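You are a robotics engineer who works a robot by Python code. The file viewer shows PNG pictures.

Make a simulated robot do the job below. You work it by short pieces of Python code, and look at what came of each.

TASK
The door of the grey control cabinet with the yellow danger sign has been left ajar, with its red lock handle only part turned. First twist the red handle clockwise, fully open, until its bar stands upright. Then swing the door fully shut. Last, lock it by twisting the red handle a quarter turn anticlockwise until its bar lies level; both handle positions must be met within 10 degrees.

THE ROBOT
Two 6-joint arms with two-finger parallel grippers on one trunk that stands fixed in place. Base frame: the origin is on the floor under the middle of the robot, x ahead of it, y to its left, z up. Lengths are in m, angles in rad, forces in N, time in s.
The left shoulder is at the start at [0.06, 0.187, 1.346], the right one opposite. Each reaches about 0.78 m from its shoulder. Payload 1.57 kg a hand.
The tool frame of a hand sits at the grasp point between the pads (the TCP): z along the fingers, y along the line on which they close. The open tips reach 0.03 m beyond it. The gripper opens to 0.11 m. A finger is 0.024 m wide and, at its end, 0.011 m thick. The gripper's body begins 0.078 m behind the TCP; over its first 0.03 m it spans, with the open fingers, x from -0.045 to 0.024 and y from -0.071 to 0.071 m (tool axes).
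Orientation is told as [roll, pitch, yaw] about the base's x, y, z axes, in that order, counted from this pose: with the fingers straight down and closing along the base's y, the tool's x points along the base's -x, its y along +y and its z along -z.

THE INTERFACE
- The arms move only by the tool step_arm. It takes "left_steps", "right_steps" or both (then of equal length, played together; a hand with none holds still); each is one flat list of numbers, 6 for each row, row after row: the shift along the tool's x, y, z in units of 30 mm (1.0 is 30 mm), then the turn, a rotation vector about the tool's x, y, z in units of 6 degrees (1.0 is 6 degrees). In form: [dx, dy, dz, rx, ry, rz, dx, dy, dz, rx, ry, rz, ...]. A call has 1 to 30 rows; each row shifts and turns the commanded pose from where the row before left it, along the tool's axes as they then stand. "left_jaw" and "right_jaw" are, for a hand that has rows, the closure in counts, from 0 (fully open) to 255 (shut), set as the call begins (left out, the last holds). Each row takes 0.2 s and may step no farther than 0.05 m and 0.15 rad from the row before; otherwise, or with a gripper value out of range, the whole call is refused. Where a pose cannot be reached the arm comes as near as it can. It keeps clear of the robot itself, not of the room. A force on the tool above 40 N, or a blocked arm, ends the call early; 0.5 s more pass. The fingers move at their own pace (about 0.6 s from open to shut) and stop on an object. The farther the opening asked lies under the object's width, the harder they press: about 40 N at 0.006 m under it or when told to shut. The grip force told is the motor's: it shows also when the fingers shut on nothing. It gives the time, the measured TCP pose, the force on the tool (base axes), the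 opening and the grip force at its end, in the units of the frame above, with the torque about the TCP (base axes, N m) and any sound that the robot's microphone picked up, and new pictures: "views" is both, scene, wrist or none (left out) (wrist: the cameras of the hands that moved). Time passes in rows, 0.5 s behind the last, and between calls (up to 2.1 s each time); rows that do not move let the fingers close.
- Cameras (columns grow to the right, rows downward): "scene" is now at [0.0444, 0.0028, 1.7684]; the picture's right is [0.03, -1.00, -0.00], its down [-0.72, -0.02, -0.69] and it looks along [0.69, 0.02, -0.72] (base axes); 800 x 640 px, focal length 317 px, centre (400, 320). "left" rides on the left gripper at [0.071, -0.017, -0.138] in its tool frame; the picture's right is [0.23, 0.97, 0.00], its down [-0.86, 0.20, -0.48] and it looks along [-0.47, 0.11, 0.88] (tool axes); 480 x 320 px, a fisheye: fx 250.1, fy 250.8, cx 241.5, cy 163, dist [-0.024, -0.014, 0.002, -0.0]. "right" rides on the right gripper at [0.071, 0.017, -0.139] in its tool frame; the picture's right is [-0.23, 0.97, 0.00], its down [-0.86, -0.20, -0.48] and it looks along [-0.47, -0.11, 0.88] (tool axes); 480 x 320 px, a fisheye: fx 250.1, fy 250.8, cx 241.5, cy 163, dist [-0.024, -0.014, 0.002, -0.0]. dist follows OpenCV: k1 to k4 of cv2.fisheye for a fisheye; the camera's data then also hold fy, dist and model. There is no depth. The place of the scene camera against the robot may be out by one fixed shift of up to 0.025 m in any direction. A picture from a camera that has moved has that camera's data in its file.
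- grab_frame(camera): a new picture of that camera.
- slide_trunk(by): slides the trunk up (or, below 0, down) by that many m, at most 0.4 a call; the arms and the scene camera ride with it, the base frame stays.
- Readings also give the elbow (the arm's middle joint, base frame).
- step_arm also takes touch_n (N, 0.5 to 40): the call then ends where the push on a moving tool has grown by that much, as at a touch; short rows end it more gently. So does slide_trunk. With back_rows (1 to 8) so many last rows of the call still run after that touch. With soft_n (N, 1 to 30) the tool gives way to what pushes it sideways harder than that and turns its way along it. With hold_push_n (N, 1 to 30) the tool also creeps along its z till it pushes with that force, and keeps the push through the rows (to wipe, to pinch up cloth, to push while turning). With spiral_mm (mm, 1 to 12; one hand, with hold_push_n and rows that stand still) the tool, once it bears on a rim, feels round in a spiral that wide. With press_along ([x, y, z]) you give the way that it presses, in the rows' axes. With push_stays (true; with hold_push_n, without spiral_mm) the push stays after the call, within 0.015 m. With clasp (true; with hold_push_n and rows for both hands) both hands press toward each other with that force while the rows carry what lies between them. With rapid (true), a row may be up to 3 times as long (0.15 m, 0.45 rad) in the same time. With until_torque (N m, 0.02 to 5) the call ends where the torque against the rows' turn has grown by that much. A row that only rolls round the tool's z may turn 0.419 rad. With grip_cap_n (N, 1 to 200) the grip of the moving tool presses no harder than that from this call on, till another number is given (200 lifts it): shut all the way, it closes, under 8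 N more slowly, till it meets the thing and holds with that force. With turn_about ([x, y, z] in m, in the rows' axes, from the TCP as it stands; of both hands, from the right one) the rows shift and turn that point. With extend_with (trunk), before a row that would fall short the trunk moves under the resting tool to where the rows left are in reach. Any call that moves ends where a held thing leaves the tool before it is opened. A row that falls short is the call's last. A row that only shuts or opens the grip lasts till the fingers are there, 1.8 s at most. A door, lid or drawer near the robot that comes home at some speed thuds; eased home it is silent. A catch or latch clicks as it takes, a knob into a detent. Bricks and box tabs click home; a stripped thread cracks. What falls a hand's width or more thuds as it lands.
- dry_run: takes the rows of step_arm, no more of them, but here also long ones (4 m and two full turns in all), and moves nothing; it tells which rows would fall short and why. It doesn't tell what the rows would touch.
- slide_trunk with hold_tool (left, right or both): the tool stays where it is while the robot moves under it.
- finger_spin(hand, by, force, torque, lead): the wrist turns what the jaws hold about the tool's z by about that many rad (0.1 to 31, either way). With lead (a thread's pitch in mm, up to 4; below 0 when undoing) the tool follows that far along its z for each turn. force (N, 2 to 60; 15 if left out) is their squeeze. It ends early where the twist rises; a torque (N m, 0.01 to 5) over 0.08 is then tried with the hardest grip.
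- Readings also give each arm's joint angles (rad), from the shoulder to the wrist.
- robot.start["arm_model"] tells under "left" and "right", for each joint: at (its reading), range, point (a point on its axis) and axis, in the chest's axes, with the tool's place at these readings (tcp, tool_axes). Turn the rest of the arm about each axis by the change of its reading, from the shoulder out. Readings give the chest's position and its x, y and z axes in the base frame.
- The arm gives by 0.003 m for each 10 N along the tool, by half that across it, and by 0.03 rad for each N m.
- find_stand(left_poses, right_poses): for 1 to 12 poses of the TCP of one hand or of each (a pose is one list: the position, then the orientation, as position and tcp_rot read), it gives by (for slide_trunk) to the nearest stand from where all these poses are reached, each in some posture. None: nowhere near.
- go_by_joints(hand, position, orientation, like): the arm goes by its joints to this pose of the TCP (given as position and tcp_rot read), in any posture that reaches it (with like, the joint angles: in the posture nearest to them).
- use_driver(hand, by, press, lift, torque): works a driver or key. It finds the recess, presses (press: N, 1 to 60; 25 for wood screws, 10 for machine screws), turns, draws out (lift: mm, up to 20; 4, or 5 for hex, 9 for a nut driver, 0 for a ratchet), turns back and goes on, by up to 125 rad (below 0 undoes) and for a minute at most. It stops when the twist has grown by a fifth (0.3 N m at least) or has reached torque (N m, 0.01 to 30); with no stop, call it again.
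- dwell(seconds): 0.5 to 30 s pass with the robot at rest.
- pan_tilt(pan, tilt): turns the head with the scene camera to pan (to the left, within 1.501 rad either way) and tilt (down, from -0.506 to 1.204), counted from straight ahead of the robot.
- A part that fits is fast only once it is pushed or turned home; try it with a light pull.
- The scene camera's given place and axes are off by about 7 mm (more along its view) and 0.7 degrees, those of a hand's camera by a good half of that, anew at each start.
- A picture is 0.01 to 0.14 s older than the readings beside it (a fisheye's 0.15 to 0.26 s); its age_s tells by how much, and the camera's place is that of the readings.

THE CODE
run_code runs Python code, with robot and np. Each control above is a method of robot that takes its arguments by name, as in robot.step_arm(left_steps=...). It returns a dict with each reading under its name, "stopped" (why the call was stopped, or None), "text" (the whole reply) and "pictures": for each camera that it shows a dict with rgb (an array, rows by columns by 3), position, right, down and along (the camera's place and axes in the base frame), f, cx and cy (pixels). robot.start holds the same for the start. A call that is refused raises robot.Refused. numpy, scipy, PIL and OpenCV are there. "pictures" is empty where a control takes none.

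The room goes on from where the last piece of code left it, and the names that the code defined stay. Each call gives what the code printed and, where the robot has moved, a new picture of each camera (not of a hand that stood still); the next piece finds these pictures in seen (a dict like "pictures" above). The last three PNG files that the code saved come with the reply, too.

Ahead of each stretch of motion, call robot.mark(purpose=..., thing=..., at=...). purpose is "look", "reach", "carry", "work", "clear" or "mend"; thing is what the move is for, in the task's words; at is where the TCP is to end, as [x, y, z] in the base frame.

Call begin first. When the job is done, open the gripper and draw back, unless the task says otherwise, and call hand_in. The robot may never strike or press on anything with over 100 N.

Request:
begin()

```text
The code runs in /workdir/runs/start0.
clock: 0.0
left_position: [0.3823, 0.1392, 1.2796]
left_tcp_rot: [-0.001, -0.001, 0.002]
left_force: [-0.6, 0.6, 1.1]
left_moment: [-0.01, 0.02, 0.03]
left_finger_gap: 0.1099
left_grip_force: 0.1
left_joint angles: [-0.148, 0.204, 0.0, 1.89, 0.0, 1.049, 0.148]
left_elbow: [0.1495, 0.1745, 1.6199]
right_position: [0.3331, -0.2336, 1.3239]
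right_tcp_rot: [0.0, 0.0, 0.002]
right_force: [0.2, 0.2, -0.1]
right_moment: [-0.01, 0.0, 0.01]
right_finger_gap: 0.1098
right_grip_force: 0.0
right_joint angles: [0.164, -0.007, 0.0, 1.969, 0.0, 1.18, -0.164]
right_elbow: [0.0911, -0.1926, 1.6342]
trunk travel left (down, up): [-0.874, 0.116]
chest position: [0.0011, -0.0012, 1.3457]
chest axes: [[1.0, 0.0004, -0.0007], [-0.0004, 1.0, 0.0002], [0.0007, -0.0002, 1.0]]
head pan, tilt: [0.031, 0.808]
at 0 s; pictures: scene, right, left
```

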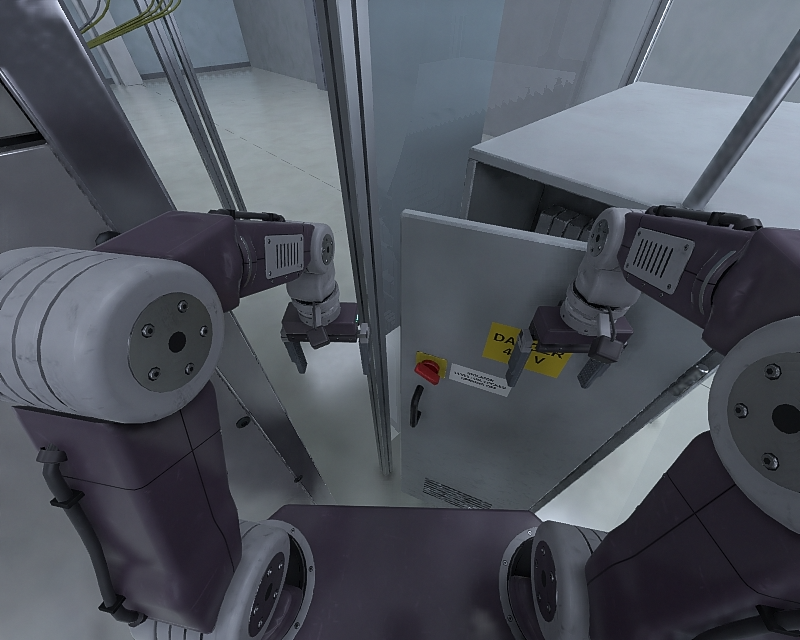

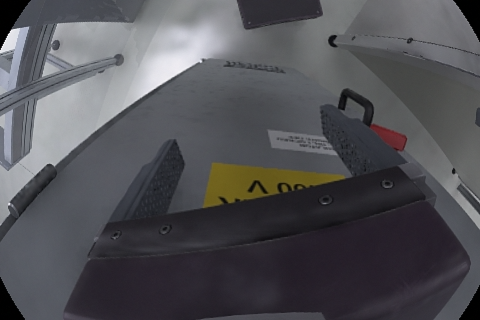

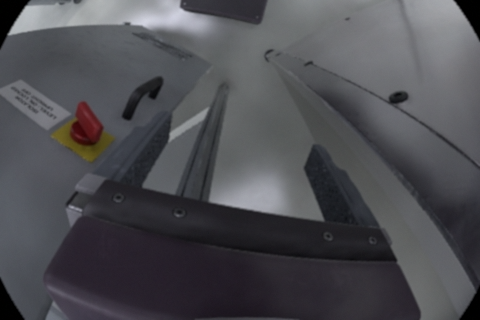

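```python
from PIL import Image
import cv2, pprint
S=robot.start
for k,v in S.items():
    if k!='pictures' and k!='text': print(k, v)
for c,p in S['pictures'].items():
    print(c,{k:v for k,v in p.items() if k!='rgb'})
def crop(p,box,sc,name):
    im=Image.fromarray(p['rgb']).crop(box)
    im=im.resize((im.width*sc,im.height*sc),Image.BICUBIC); im.save(name)
P0=S['pictures']
crop(P0['scene'],(390,320,520,450),7,'a.png')
crop(P0['left'],(0,50,180,190),5,'b.png')
crop(P0['scene'],(350,60,800,540),2,'c.png')
```

```text
stopped None
clock 0.0
left_position [0.3823, 0.1392, 1.2796]
left_tcp_rot [-0.001, -0.001, 0.002]
left_force [-0.6, 0.6, 1.1]
left_moment [-0.01, 0.02, 0.03]
left_finger_gap 0.1099
left_grip_force 0.1
left_joint angles [-0.148, 0.204, 0.0, 1.89, 0.0, 1.049, 0.148]
left_elbow [0.1495, 0.1745, 1.6199]
right_position [0.3331, -0.2336, 1.3239]
right_tcp_rot [0.0, 0.0, 0.002]
right_force [0.2, 0.2, -0.1]
right_moment [-0.01, 0.0, 0.01]
right_finger_gap 0.1098
right_grip_force 0.0
right_joint angles [0.164, -0.007, 0.0, 1.969, 0.0, 1.18, -0.164]
right_elbow [0.0911, -0.1926, 1.6342]
trunk travel left (down, up) [-0.874, 0.116]
chest position [0.0011, -0.0012, 1.3457]
chest axes [[1.0, 0.0004, -0.0007], [-0.0004, 1.0, 0.0002], [0.0007, -0.0002, 1.0]]
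head pan, tilt [0.031, 0.808]
arm_model {'left': {'at': [-0.14835, 0.20351, 0.0, 1.89002, 0.0, 1.04807, 0.14905], 'range': [[-2.25147, 2.25147], [-0.31416, 2.70526], [0.0, 0.0], [0.03491, 2.56563], [-2.86234, 2.86234], [-0.95993, 2.00713], [-3.00197, 3.00197]], 'point': [[0.0592, 0.1876, -0.0997], [0.0591, 0.1877, 0.0003], [0.0762, 0.1851, 0.0843], [0.1484, 0.1743, 0.2734], [0.2338, 0.1616, 0.2623], [0.3803, 0.1397, 0.1771], [0.3803, 0.1397, 0.1071]], 'axis': [[-0.0007, 0.0002, 1.0], [0.1479, 0.989, -0.0001], [0.0, 0.0, 0.0], [0.1479, 0.989, -0.0001], [-0.8573, 0.1282, 0.4986], [0.1479, 0.989, -0.0001], [-0.0007, 0.0002, 1.0]], 'slides': [False, False, False, False, False, False, False], 'tcp': [0.3805, 0.1396, -0.0659], 'tool_axes': [[-1.0, -0.0007, -0.0007], [-0.0007, 1.0, -0.0002], [0.0007, -0.0002, -1.0]]}, 'right': {'at': [0.16441, -0.00733, 0.0, 1.96908, -0.00017, 1.17984, -0.16493], 'range': [[-2.25147, 2.25147], [-0.31416, 2.70526], [0.0, 0.0], [0.03491, 2.56563], [-2.86234, 2.86234], [-0.95993, 2.00713], [-3.00197, 3.00197]], 'point': [[0.0592, -0.1871, -0.0996], [0.0591, -0.1871, 0.0004], [0.0584, -0.187, 0.0861], [0.0898, -0.1921, 0.2864], [0.1757, -0.2064, 0.2866], [0.3316, -0.2323, 0.2216], [0.3317, -0.2323, 0.1516]], 'axis': [[0.0007, -0.0002, -1.0], [0.1636, 0.9865, -0.0001], [0.0, 0.0, 0.0], [0.1636, 0.9865, -0.0001], [0.9123, -0.1514, -0.3805], [0.1636, 0.9865, -0.0002], [0.0006, -0.0003, -1.0]], 'slides': [False, False, False, False, False, False, False], 'tcp': [0.3318, -0.2323, -0.0214], 'tool_axes': [[-1.0, -0.0005, -0.0006], [-0.0005, 1.0, -0.0003], [0.0006, -0.0003, -1.0]]}}
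scene {'position': array([0.0444, 0.0028, 1.7684]), 'right': array([ 3.170e-02, -9.995e-01, -2.000e-04]), 'down': array([-0.7225, -0.0227, -0.691 ]), 'along': array([ 0.6906,  0.0221, -0.7229]), 'f': 316.6, 'cx': 400.0, 'cy': 320.0, 'age_s': 0.013}
right {'position': array([ 0.2614, -0.2188,  1.4616]), 'right': array([ 2.262e-01,  9.741e-01, -3.000e-04]), 'down': array([ 0.8556, -0.1985,  0.4779]), 'along': array([ 0.4655, -0.1084, -0.8784]), 'f': 250.1, 'cx': 241.5, 'cy': 163.0, 'fy': 250.8, 'dist': array([-0.024, -0.014,  0.002, -0.   ]), 'model': 'fisheye', 'age_s': 0.195}
left {'position': array([0.3108, 0.1231, 1.4181]), 'right': array([-0.2295,  0.9733,  0.0012]), 'down': array([0.8549, 0.2009, 0.4784]), 'along': array([ 0.4654,  0.1107, -0.8781]), 'f': 250.1, 'cx': 241.5, 'cy': 163.0, 'fy': 250.8, 'dist': array([-0.024, -0.014,  0.002, -0.   ]), 'model': 'fisheye', 'age_s': 0.202}
at 0 s; pictures: a.png, b.png, c.png
```

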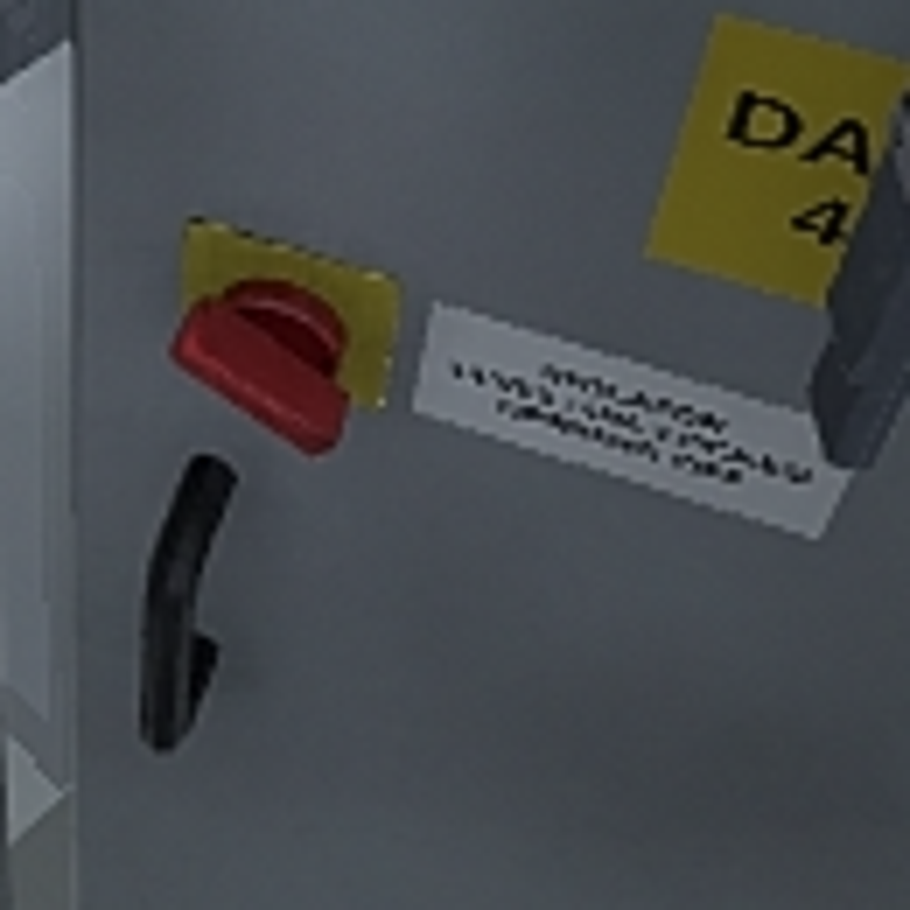

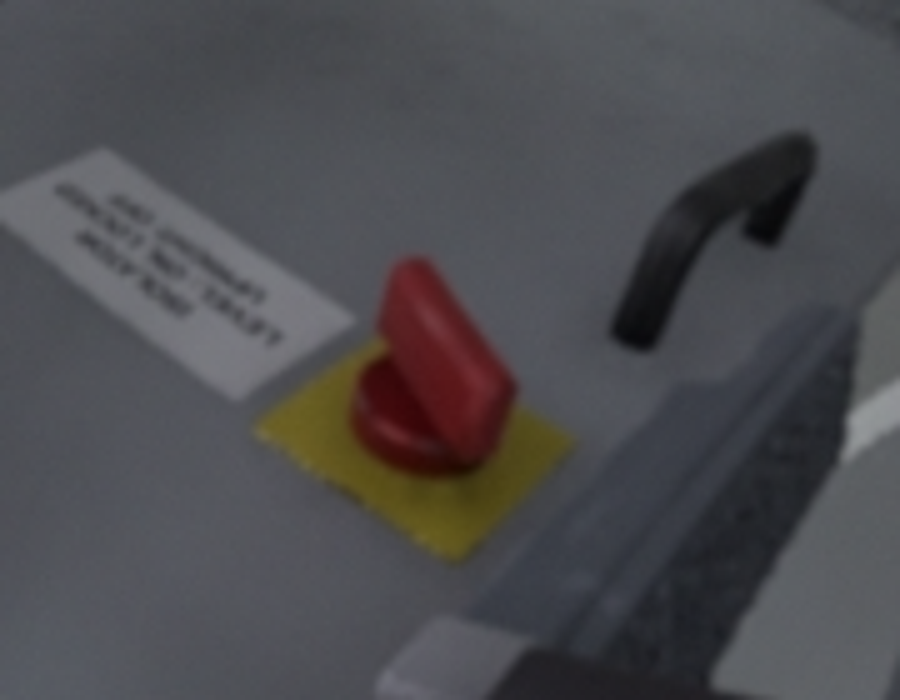

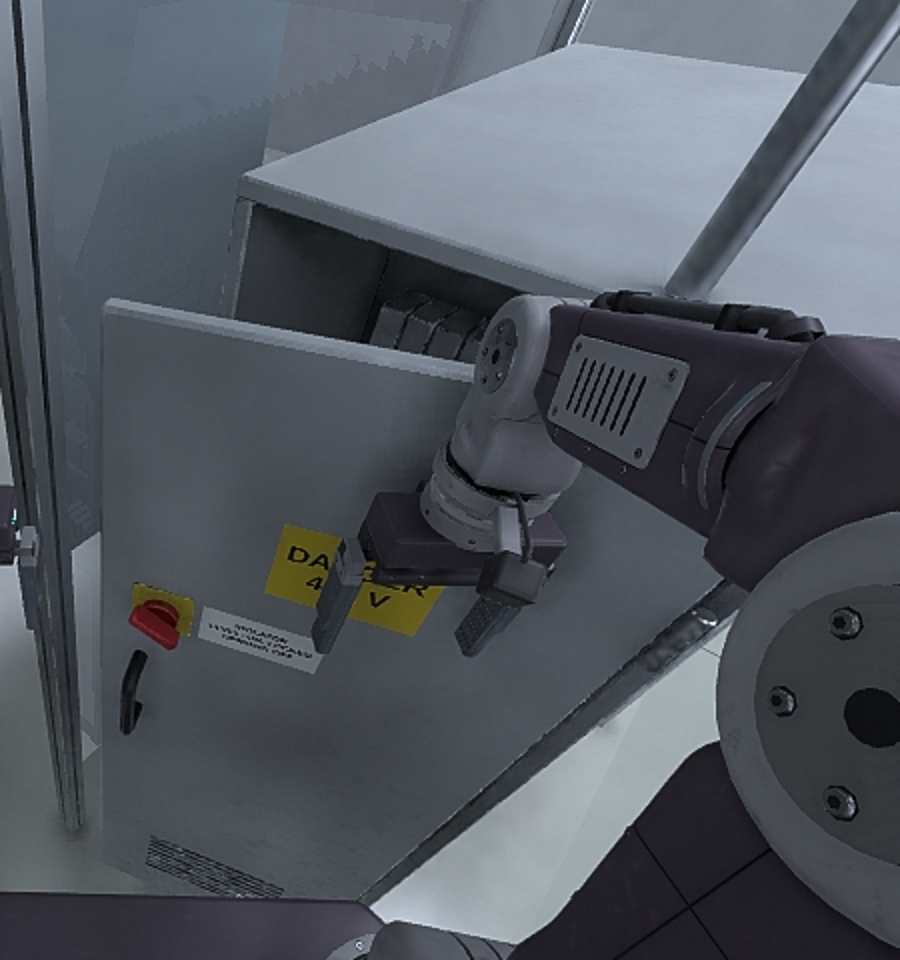

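```python
def ray(p,u,v):
    if p.get('model')=='fisheye':
        K=np.array([[p['f'],0,p['cx']],[0,p['fy'],p['cy']],[0,0,1]])
        x,y=cv2.fisheye.undistortPoints(np.array([[[u,v]]],float),K,np.array(p['dist'],float))[0,0]
    else: x,y=(u-p['cx'])/p['f'],(v-p['cy'])/p['f']
    d=np.array(p['along'])+x*np.array(p['right'])+y*np.array(p['down'])
    return np.array(p['position']),d/np.linalg.norm(d)
def proj(p,X):
    d=np.array(X)-np.array(p['position']); c=np.array([d@p['right'],d@p['down'],d@p['along']])
    if p.get('model')=='fisheye':
        r=np.hypot(c[0],c[1]); th=np.arctan2(r,c[2]); k=p['dist']
        td=th*(1+k[0]*th**2+k[1]*th**4+k[2]*th**6+k[3]*th**8)
        return np.array([p['cx']+p['f']*td*c[0]/r,p['cy']+p['fy']*td*c[1]/r])
    return np.array([p['cx']+p['f']*c[0]/c[2],p['cy']+p['f']*c[1]/c[2]])
def tri(rs):
    A=np.zeros((3,3));b=np.zeros(3)
    for o,d in rs:
        M=np.eye(3)-np.outer(d,d);A+=M;b+=M@o
    X=np.linalg.solve(A,b)
    return X,[float(np.linalg.norm(np.cross(X-o,d)).round(4)) for o,d in rs]
def cp(box,sc,u,v): return (box[0]+(u)/sc-0.5, box[1]+(v)/sc-0.5)
sa=lambda u,v: ray(P0['scene'],*cp((390,320),7,u,v))
lb=lambda u,v: ray(P0['left'],*cp((0,50),5,u,v))
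np.set_printoptions(precision=4,suppress=True)
for n,a,b in [('plTL',(188,220),(457,563)),('plTR',(400,278),(255,430)),('labTL',(436,301),(238,400)),('labBL',(413,410),(355,320)),('labBR',(818,540),(105,148)),('pullTop',(213,467),(633,335))]:
    print(n,*tri([sa(*a),lb(*b)]))
crop(P0['right'],(180,40,440,220),4,'a.png')
crop(P0['right'],(0,0,240,260),4,'b.png')
crop(P0['left'],(0,0,300,200),3,'c.png')
```

```text
plTL [ 0.4726 -0.0184  1.207 ] [0.0105, 0.0105]
plTR [ 0.4521 -0.0835  1.2055] [0.0114, 0.0114]
labTL [ 0.4484 -0.0949  1.1993] [0.0113, 0.0113]
labBL [ 0.4444 -0.0924  1.1466] [0.0104, 0.0104]
labBR [ 0.4031 -0.2168  1.1412] [0.0109, 0.0109]
pullTop [ 0.4602 -0.0286  1.0844] [0.0104, 0.0104]
at 0 s; pictures: a.png, b.png, c.png
```

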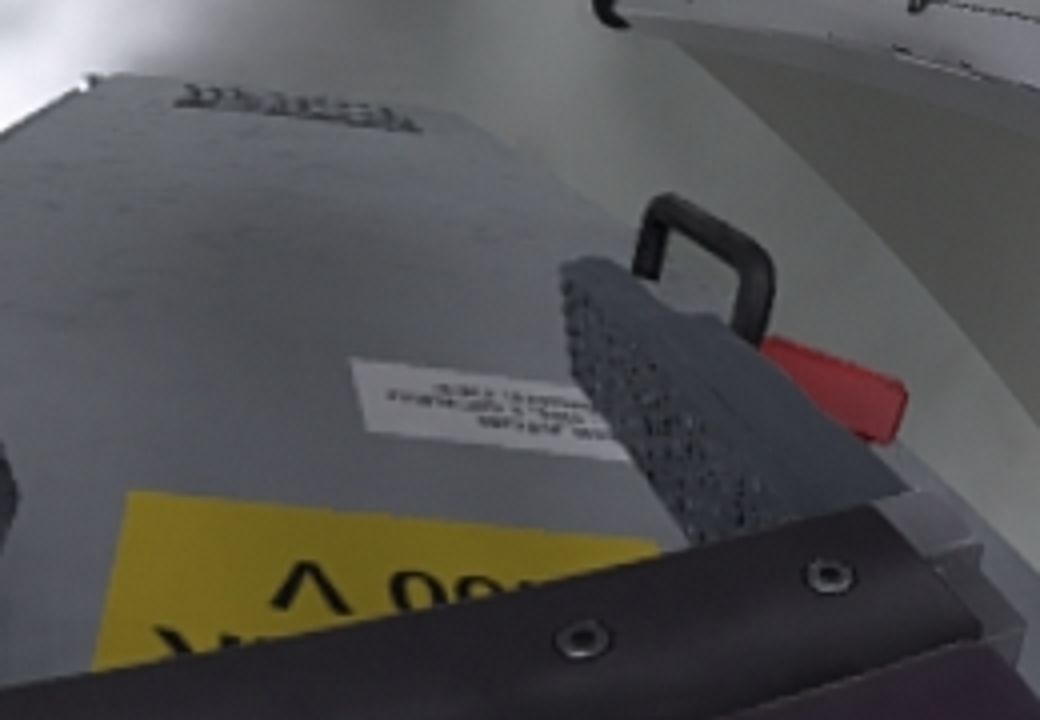

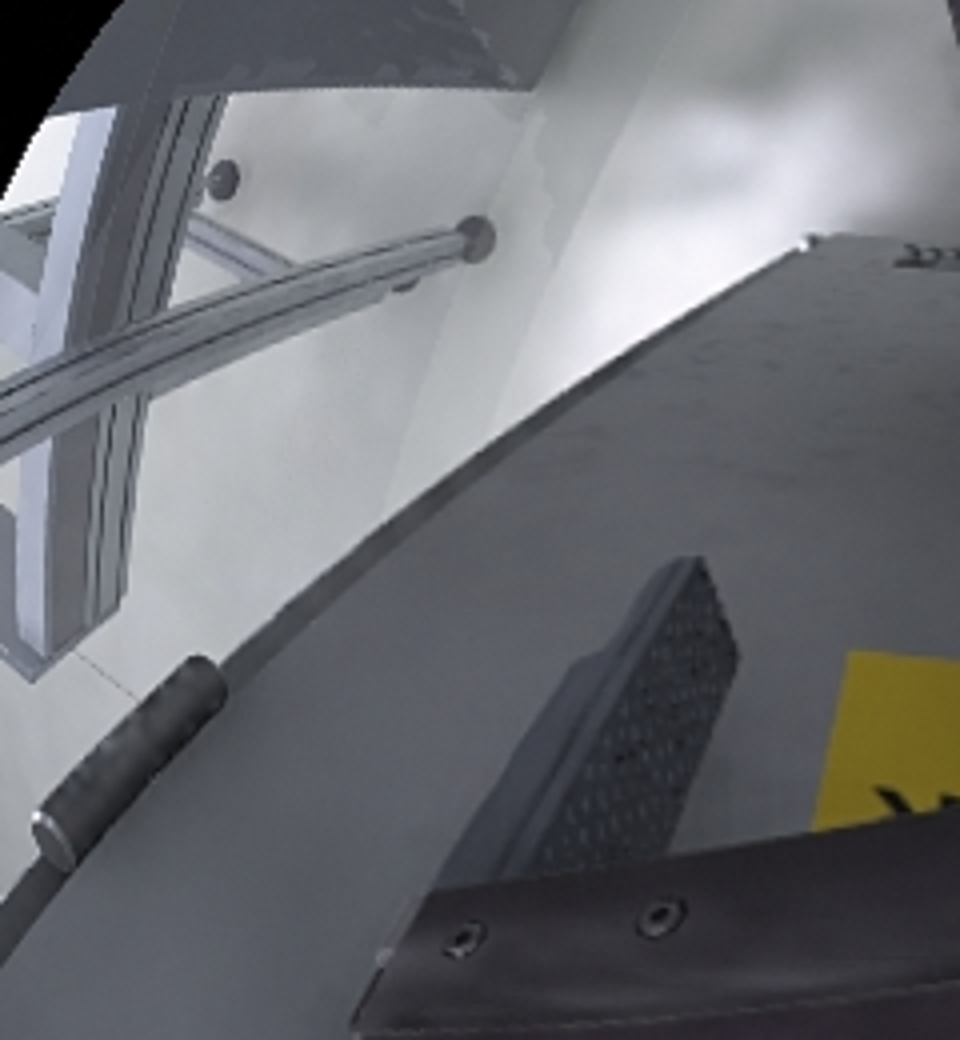

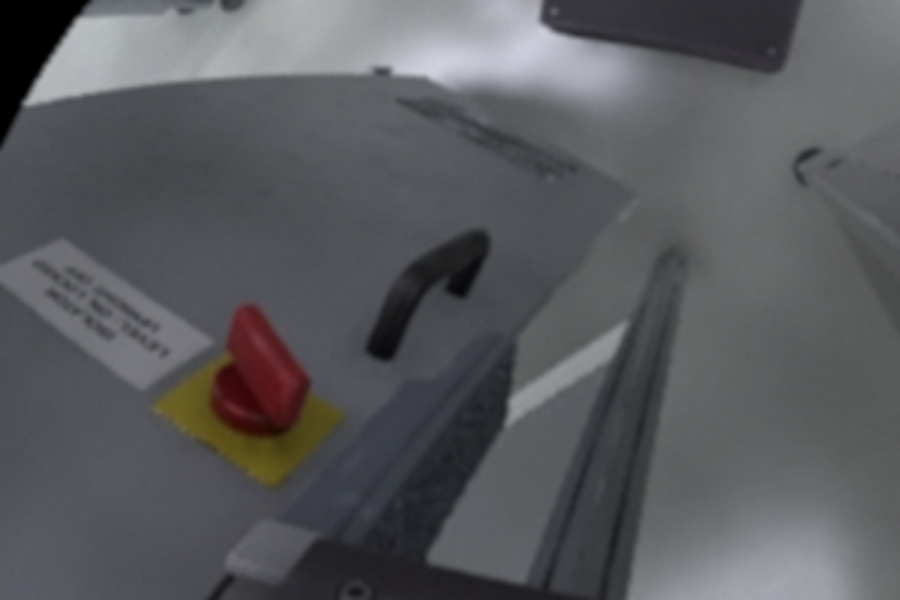

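```python
def cropg(p,box,sc,name,g=0.7,pts=None):
    a=(255*(p['rgb']/255.)**g).astype(np.uint8)
    im=Image.fromarray(a).crop(box); im=np.array(im.resize((im.width*sc,im.height*sc),Image.BICUBIC))
    for X in (pts if pts is not None else []):
        u,v=proj(p,X); cv2.circle(im,(int(round((u+.5-box[0])*sc)),int(round((v+.5-box[1])*sc))),3,(0,255,0),-1)
    Image.fromarray(im).save(name)
tips=[]
for h in ['left','right']:
    t=np.array(S[h+'_position'])
    for sy in (-1,1):
        for sx in (-1,1):
            tips.append(t+[sx*0.012,sy*0.055,-0.03])
cropg(P0['scene'],(470,300,630,410),7,'a.png',pts=tips)
cropg(P0['scene'],(270,290,400,400),7,'b.png',pts=tips)
cropg(P0['scene'],(630,330,740,440),8,'c.png')
for h in ['left','right']:
    print([proj(P0[h],t) for t in (tips[:4] if h=='left' else tips[4:])])
```

```text
[array([169.4824, 110.5536]), array([165.905, 140.426]), array([314.4226, 142.5728]), array([304.0614, 169.367 ])]
[array([169.3803, 142.7943]), array([179.6738, 169.7367]), array([315.0859, 111.1428]), array([318.4733, 141.0818])]
at 0 s; pictures: a.png, b.png, c.png
```

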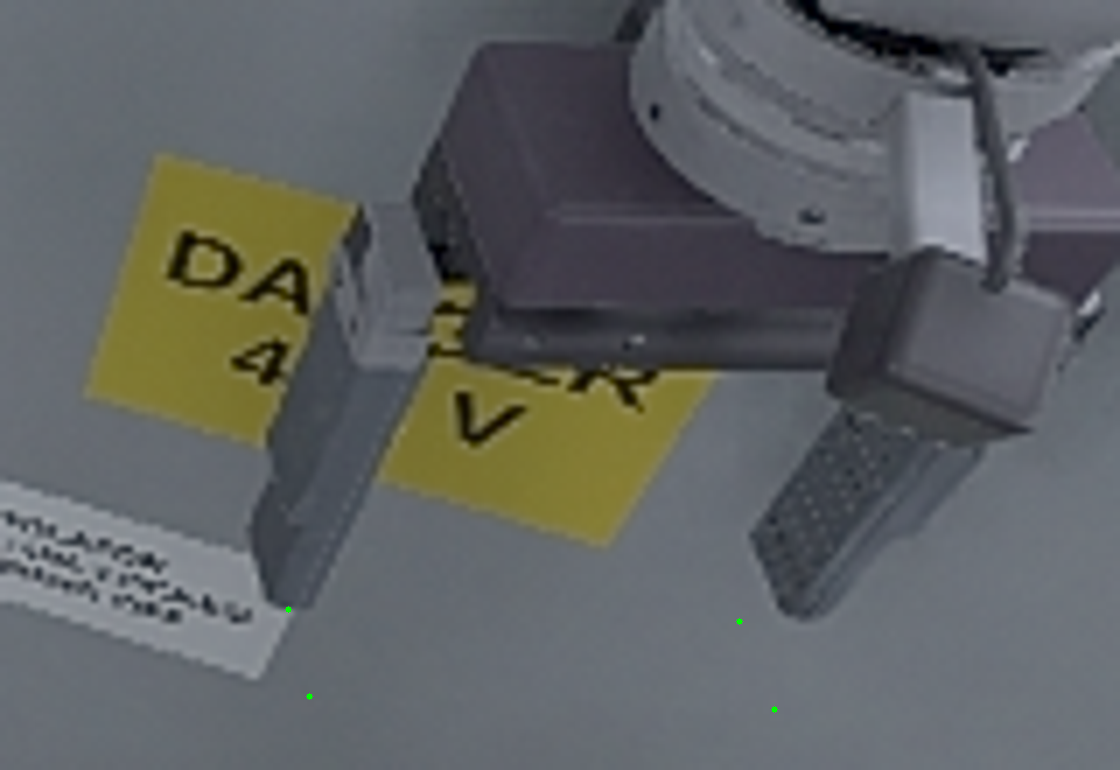

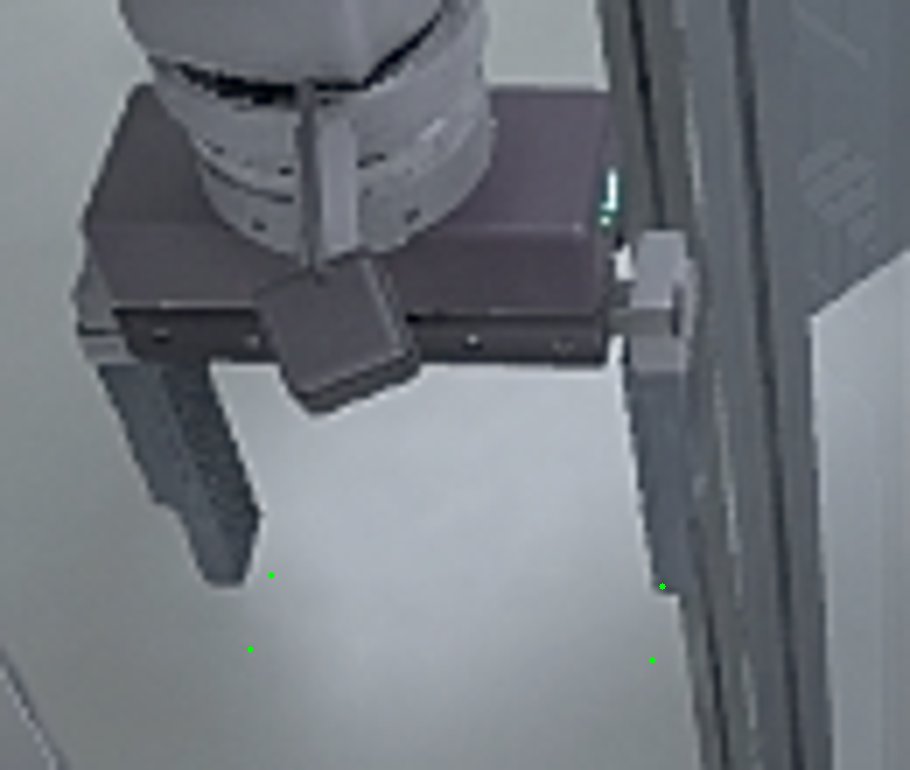

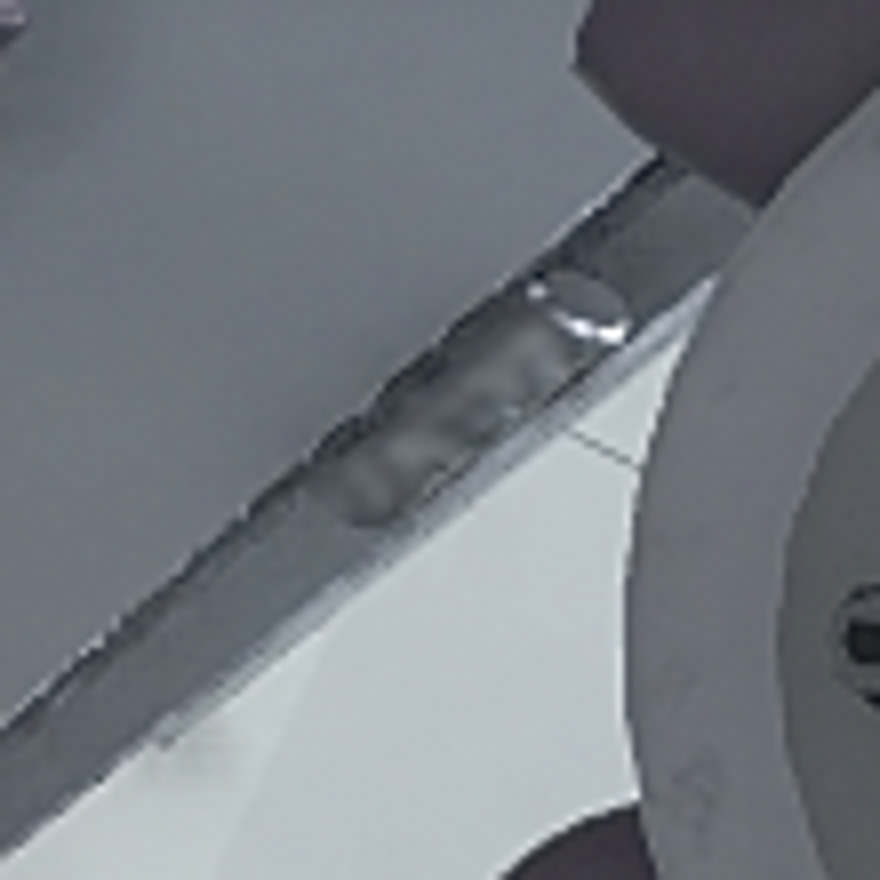

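```python
from scipy.optimize import least_squares
from scipy.spatial.transform import Rotation as Rot
def adj(p,d):
    R=Rot.from_rotvec(d[3:6]).as_matrix(); q=dict(p)
    q['position']=np.array(p['position'])+d[:3]
    for k in('right','down','along'): q[k]=R@np.array(p[k])
    return q
A=lambda u,v:cp((390,320),7,u,v); B=lambda u,v:cp((0,50),5,u,v); C=lambda u,v:cp((180,40),4,u,v)
D=lambda u,v:cp((470,300),7,u,v); E=lambda u,v:cp((270,290),7,u,v); F=lambda u,v:cp((630,330),8,u,v); G=lambda u,v:cp((0,0),4,u,v); H2=lambda u,v:cp((350,60),2,u,v); L3=lambda u,v:cp((0,0),3,u,v)
tl=np.array(S['left_position']);tr=np.array(S['right_position'])
obs=[('scene','plTL',A(188,220)),('scene','plTR',A(400,278)),('scene','plBR',A(385,408)),('scene','labTL',A(436,301)),('scene','labBL',A(413,410)),('scene','labBR',A(818,540)),
('left','plTL',B(457,563)),('left','plTR',B(255,430)),('left','plBL',B(578,440)),('left','labTL',B(238,400)),('left','labBL',B(355,320)),('left','labBR',B(105,148)),
('right','labBR',C(351,358)),('right','labTR',C(366,432)),('right','dBR',C(130,491)),
('scene','dTL',D(158,153)),('scene','dBL',D(86,395)),('scene','dBR',D(608,549)),
('scene','hinge',F(580,303)),('right','hinge',G(53,841)),
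('scene','r-f',D(752,537)),('scene','r-n',D(787,615)),('scene','r+n',D(312,607)),('scene','l+f',E(260,515)),('scene','l+n',E(243,585)),('scene','l-n',E(655,592)),
('right','r-n',G(700,558)),('right','r-f',G(738,657)),('right','r+n',C(560,268)),('right','r+f',C(572,372)),
('left','l-n',B(858,318)),('left','l-f',B(845,455)),('left','l+n',(315,143)),('left','l+f',(304.5,167)),
('left','pullB',B(762,236)),('right','pullB',C(646,275)),('scene','pullB',A(203,645)),
('left','pullT',B(633,335)),('scene','pullT',A(213,467)),
('left','doorBL',L3(638,196)),('scene','doorBL',H2(104,858)),('scene','doorTL',H2(103,308)),
]
def model(x):
    o=np.array([x[0],x[1],x[2]]); a=x[3]
    n=np.array([np.cos(a),np.sin(a),0]); s=np.array([np.sin(a),-np.cos(a),0]); z=np.array([0,0,1.])
    P=lambda u,v,w=0:o+u*s+v*z-w*n
    w=x[4]; M={}
    M['plTL']=P(-w,w,.002);M['plTR']=P(w,w,.002);M['plBR']=P(w,-w,.002);M['plBL']=P(-w,-w,.002)
    for nm,(l,r,t,b) in (('lab',x[5:9]),('d',x[9:13])):
        M[nm+'TL']=P(l,t);M[nm+'TR']=P(r,t);M[nm+'BL']=P(l,b);M[nm+'BR']=P(r,b)
    M['hinge']=x[13:16]
    M['pullT']=P(x[16],x[17]);M['pullB']=P(x[16],x[18])
    M['doorTL']=P(x[19],x[20]);M['doorBL']=P(x[19],x[21])
    for h,t in(('l',tl),('r',tr)):
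        for sy,c in((1,'+'),(-1,'-')):
            for sx,e in((1,'f'),(-1,'n')): M[h+c+e]=t+[sx*0.011,sy*0.055,-0.03]
    return M
cams=['scene','left','right']
def res(x):
    M=model(x); r=[]
    Q={c:adj(P0[c],x[22+6*i:28+6*i]) for i,c in enumerate(cams)}
    for c,n,uv in obs: r+=list((proj(Q[c],M[n])-uv)/(0.6 if n[1] not in '+-' else 1.0))
    r+=list(x[22:25]/0.015)+list(x[25:28]/0.01)
    for i in(28,34): r+=list(x[i:i+3]/0.003)+list(x[i+3:i+6]/0.006)
    return np.array(r)
x0=np.r_[0.46,-0.05,1.17,-0.3,0.035,0.045,0.175,0.025,-0.025,0.11,0.27,0.17,0.08,0.33,-0.5,1.2,-0.02,-0.09,-0.2,-0.06,0.3,-1.0,np.zeros(18)]
sol=least_squares(res,x0); x=sol.x
print(x[:22],x[22:].reshape(3,6)); print(np.sqrt(np.diag(np.linalg.inv(sol.jac.T@sol.jac)))[:22])
for (c,n,uv),r in zip(obs,sol.fun[:2*len(obs)].reshape(-1,2)): print(c,n,r.round(1),end='; ')
Q0={c:adj(P0[c],x[22+6*i:28+6*i]) for i,c in enumerate(cams)}
M=model(x); print(M)
cropg(P0['scene'],(390,120,650,270),4,'a.png')
```

```text
[ 0.4552 -0.0527  1.1669 -0.3495  0.0342  0.046   0.1759  0.0272 -0.032
  0.1011  0.2413  0.1785  0.0782  0.3156 -0.4316  1.3645 -0.0196 -0.1063
 -0.2379 -0.0702  0.3494 -1.0213] [[-0.0082  0.0002 -0.0167  0.0043  0.0049 -0.0074]
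 [-0.002  -0.0015  0.0021  0.0021 -0.0064 -0.0017]
 [ 0.0024 -0.0028  0.0017 -0.0056 -0.0038 -0.008 ]]
[0.0013 0.0008 0.002  0.0049 0.0004 0.0007 0.0008 0.0012 0.0013 0.001
 0.001  0.002  0.0018 0.0018 0.0039 0.0028 0.0009 0.0019 0.003  0.0013
 0.002  0.0209]
scene plTL [-0.1 -0.2]; scene plTR [-0.1  1.3]; scene plBR [-1.7 -0.1]; scene labTL [0.  0.6]; scene labBL [0.5 0.1]; scene labBR [ 0.4 -0.2]; left plTL [ 0.3 -0. ]; left plTR [-1. -1.]; left plBL [-0.4  0.8]; left labTL [-0.5  0.1]; left labBL [1.1 0.1]; left labBR [-0.2  0.6]; right labBR [-0.4  0.5]; right labTR [ 0.5 -0.5]; right dBR [-0.2 -0.1]; scene dTL [0.1 0. ]; scene dBL [-0.1  0. ]; scene dBR [-0.3 -0.4]; scene hinge [-0.   0.1]; right hinge [-0.  0.]; scene r-f [ 0.2 -0.1]; scene r-n [0. 0.]; scene r+n [ 0.8 -0.1]; scene l+f [ 0.4 -0.2]; scene l+n [ 0.2 -0.6]; scene l-n [-0.6 -0.6]; right r-n [-0.1 -0.5]; right r-f [-0.1 -0.4]; right r+n [ 0.  -0.2]; right r+f [0.3 1.3]; left l-n [ 0.6 -0.7]; left l-f [-0.1 -1.2]; left l+n [-0.8  0.5]; left l+f [0.4 0.7]; left pullB [-0.2 -0.2]; right pullB [-0.4  0.3]; scene pullB [-0.4 -0.2]; left pullT [0.3 0.7]; scene pullT [0.5 0.4]; left doorBL [ 0.4 -0.1]; scene doorBL [ 0.3 -0.2]; scene doorTL [ 0. -0.]; {'plTL': array([ 0.465 , -0.0198,  1.2011]), 'plTR': array([ 0.4416, -0.0841,  1.2011]), 'plBR': array([ 0.4416, -0.0841,  1.1327]), 'plBL': array([ 0.465 , -0.0198,  1.1327]), 'labTL': array([ 0.4394, -0.0959,  1.194 ]), 'labTR': array([ 0.395 , -0.2179,  1.194 ]), 'labBL': array([ 0.4394, -0.0959,  1.1349]), 'labBR': array([ 0.395 , -0.2179,  1.1349]), 'dTL': array([ 0.4206, -0.1477,  1.3454]), 'dTR': array([ 0.3726, -0.2793,  1.3454]), 'dBL': array([ 0.4206, -0.1477,  1.2451]), 'dBR': array([ 0.3726, -0.2793,  1.2451]), 'hinge': array([ 0.3156, -0.4316,  1.3645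]), 'pullT': array([ 0.4619, -0.0342,  1.0606]), 'pullB': array([ 0.4619, -0.0342,  0.929 ]), 'doorTL': array([0.4793, 0.0133, 1.5163]), 'doorBL': array([0.4793, 0.0133, 0.1456]), 'l+f': array([0.3933, 0.1942, 1.2496]), 'l+n': array([0.3713, 0.1942, 1.2496]), 'l-f': array([0.3933, 0.0842, 1.2496]), 'l-n': array([0.3713, 0.0842, 1.2496]), 'r+f': array([ 0.3441, -0.1786,  1.2939]), 'r+n': array([ 0.3221, -0.1786,  1.2939]), 'r-f': array([ 0.3441, -0.2886,  1.2939]), 'r-n': array([ 0.3221, -0.2886,  1.2939])}
at 0 s; pictures: a.png
```

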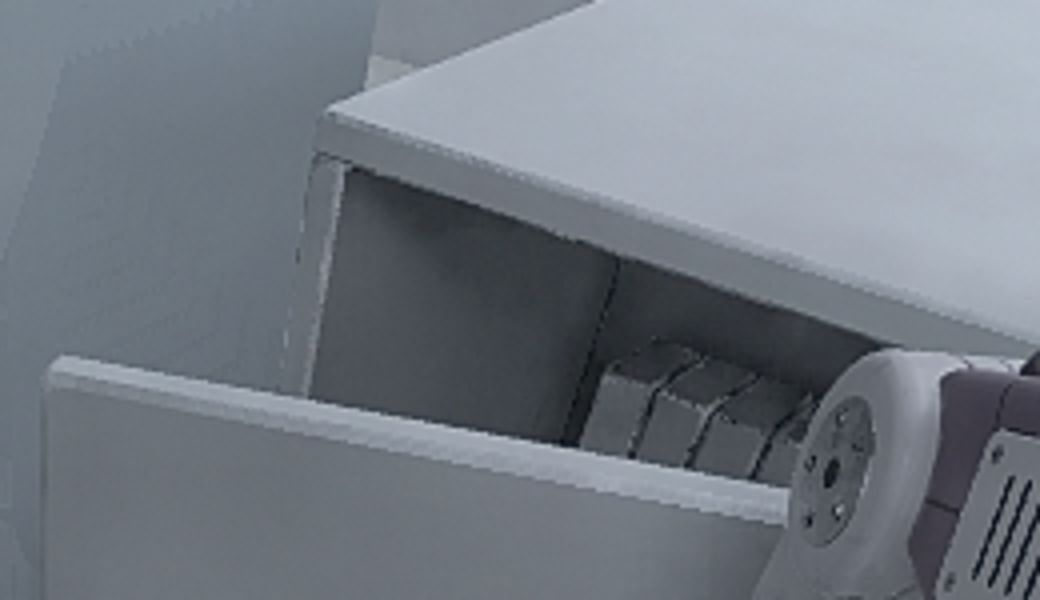

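```python
def onz(p,uv,z):
    o,d=ray(p,*uv); return o+d*(z-o[2])/d[2]
T=lambda u,v:cp((390,120),4,u,v)
for z in (1.52,1.53):
    a=onz(Q0['scene'],T(328,112),z);b=onz(Q0['scene'],T(1040,352),z);c=onz(Q0['scene'],(637,82),z)
    print(a,b,c,np.degrees(np.arctan2((a-b)[0],(a-b)[1])),np.degrees(np.arctan2((c-a)[1],(c-a)[0])))
a=onz(Q0['scene'],T(48,378),1.516);b=onz(Q0['scene'],T(785,520),1.516);print(a,b,np.degrees(np.arctan2((a-b)[0],(a-b)[1])))
print('post',onz(Q0['scene'],(387,475),0),onz(Q0['left'],L3(675,255),0))
print('machine',onz(Q0['left'],L3(805,168),0))
def redm(p):
    a=p['rgb'].astype(float); return (a[...,0]>1.7*a[...,1])&(a[...,0]>1.5*a[...,2])&(a[...,0]>35)
def hmodel(y,a):
    o=y[:3]; n=np.array([np.cos(a),np.sin(a),0]); s=np.array([np.sin(a),-np.cos(a),0]); z=np.array([0,0,1.])
    ang,L1,L2,t,h0,h1,r=y[3:10]
    b=np.cos(ang)*s-np.sin(ang)*z; c=np.cross(n,b)
    bar=[o+l*b+tt*c-h*n for l in(-L1,L2) for tt in(-t/2,t/2) for h in(h0,h1)]
    hub=[o+r*(np.cos(q)*s+np.sin(q)*z)-h*n for q in np.linspace(0,2*np.pi,20,endpoint=False) for h in(0.002,h0)]
    return bar,hub
def contour(p,box):
    a=cv2.resize(p['rgb'][box[1]:box[3],box[0]:box[2]],None,fx=4,fy=4,interpolation=cv2.INTER_CUBIC)
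    m=redm({'rgb':a}).astype(np.uint8); m=cv2.morphologyEx(m,cv2.MORPH_CLOSE,np.ones((7,7),np.uint8))
    c=max(cv2.findContours(m,cv2.RETR_EXTERNAL,cv2.CHAIN_APPROX_NONE)[0],key=len)[::4,0]
    return (c+.5)/4-.5+box[:2]
def sd(p,parts,pts):
    hs=[cv2.convexHull(np.array([proj(p,X) for X in P],np.float32)) for P in parts]
    return np.array([max(cv2.pointPolygonTest(h,(float(u),float(v)),True) for h in hs) for u,v in pts])
cs={'scene':contour(P0['scene'],(405,345,455,395)),'left':contour(P0['left'],(55,90,120,160)),'right':np.array([C(775,336),C(840,360),C(903,383),C(906,400),C(892,440),C(875,442)])}
def r2(y):
    parts=hmodel(y,x[3]); return np.r_[np.concatenate([sd(Q0[c],parts,cs[c])*(3 if c=='right' else 1) for c in cs]),(y[:3]-x[:3])/0.001]
s2=least_squares(r2,np.r_[x[:3],0.5,0.035,0.035,0.014,0.012,0.04,0.02],diff_step=1e-3,x_scale=[.01]*3+[.3]+[.01]*6,loss='soft_l1'); y=s2.x
print(y,np.degrees(y[3]),np.std(s2.fun))
bar,hub=hmodel(y,x[3])
cropg(Q0['scene'],(400,340,460,400),12,'a.png',pts=bar+hub);cropg(Q0['left'],(45,90,125,170),9,'b.png',pts=bar+hub)
```

```text
[ 0.7511 -0.127   1.52  ] [ 0.4963 -0.3609  1.52  ] [ 1.3981 -0.778   1.52  ] 47.44887658169723 -45.17612591500173
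[ 0.7202 -0.1214  1.53  ] [ 0.4764 -0.3452  1.53  ] [ 1.3393 -0.7443  1.53  ] 47.44887658169722 -45.17612591500174
[0.4782 0.0126 1.516 ] [ 0.3894 -0.2275  1.516 ] 20.29190883018136
post [0.5814 0.0922 0.    ] [0.5981 0.092  0.    ]
machine [0.3761 0.2904 0.    ]
[ 0.4537 -0.0525  1.1666  0.5054  0.0284  0.0277  0.0077  0.0138  0.0362
  0.0196] 28.954663663243295 0.3142049787223882
at 0 s; pictures: a.png, b.png
```

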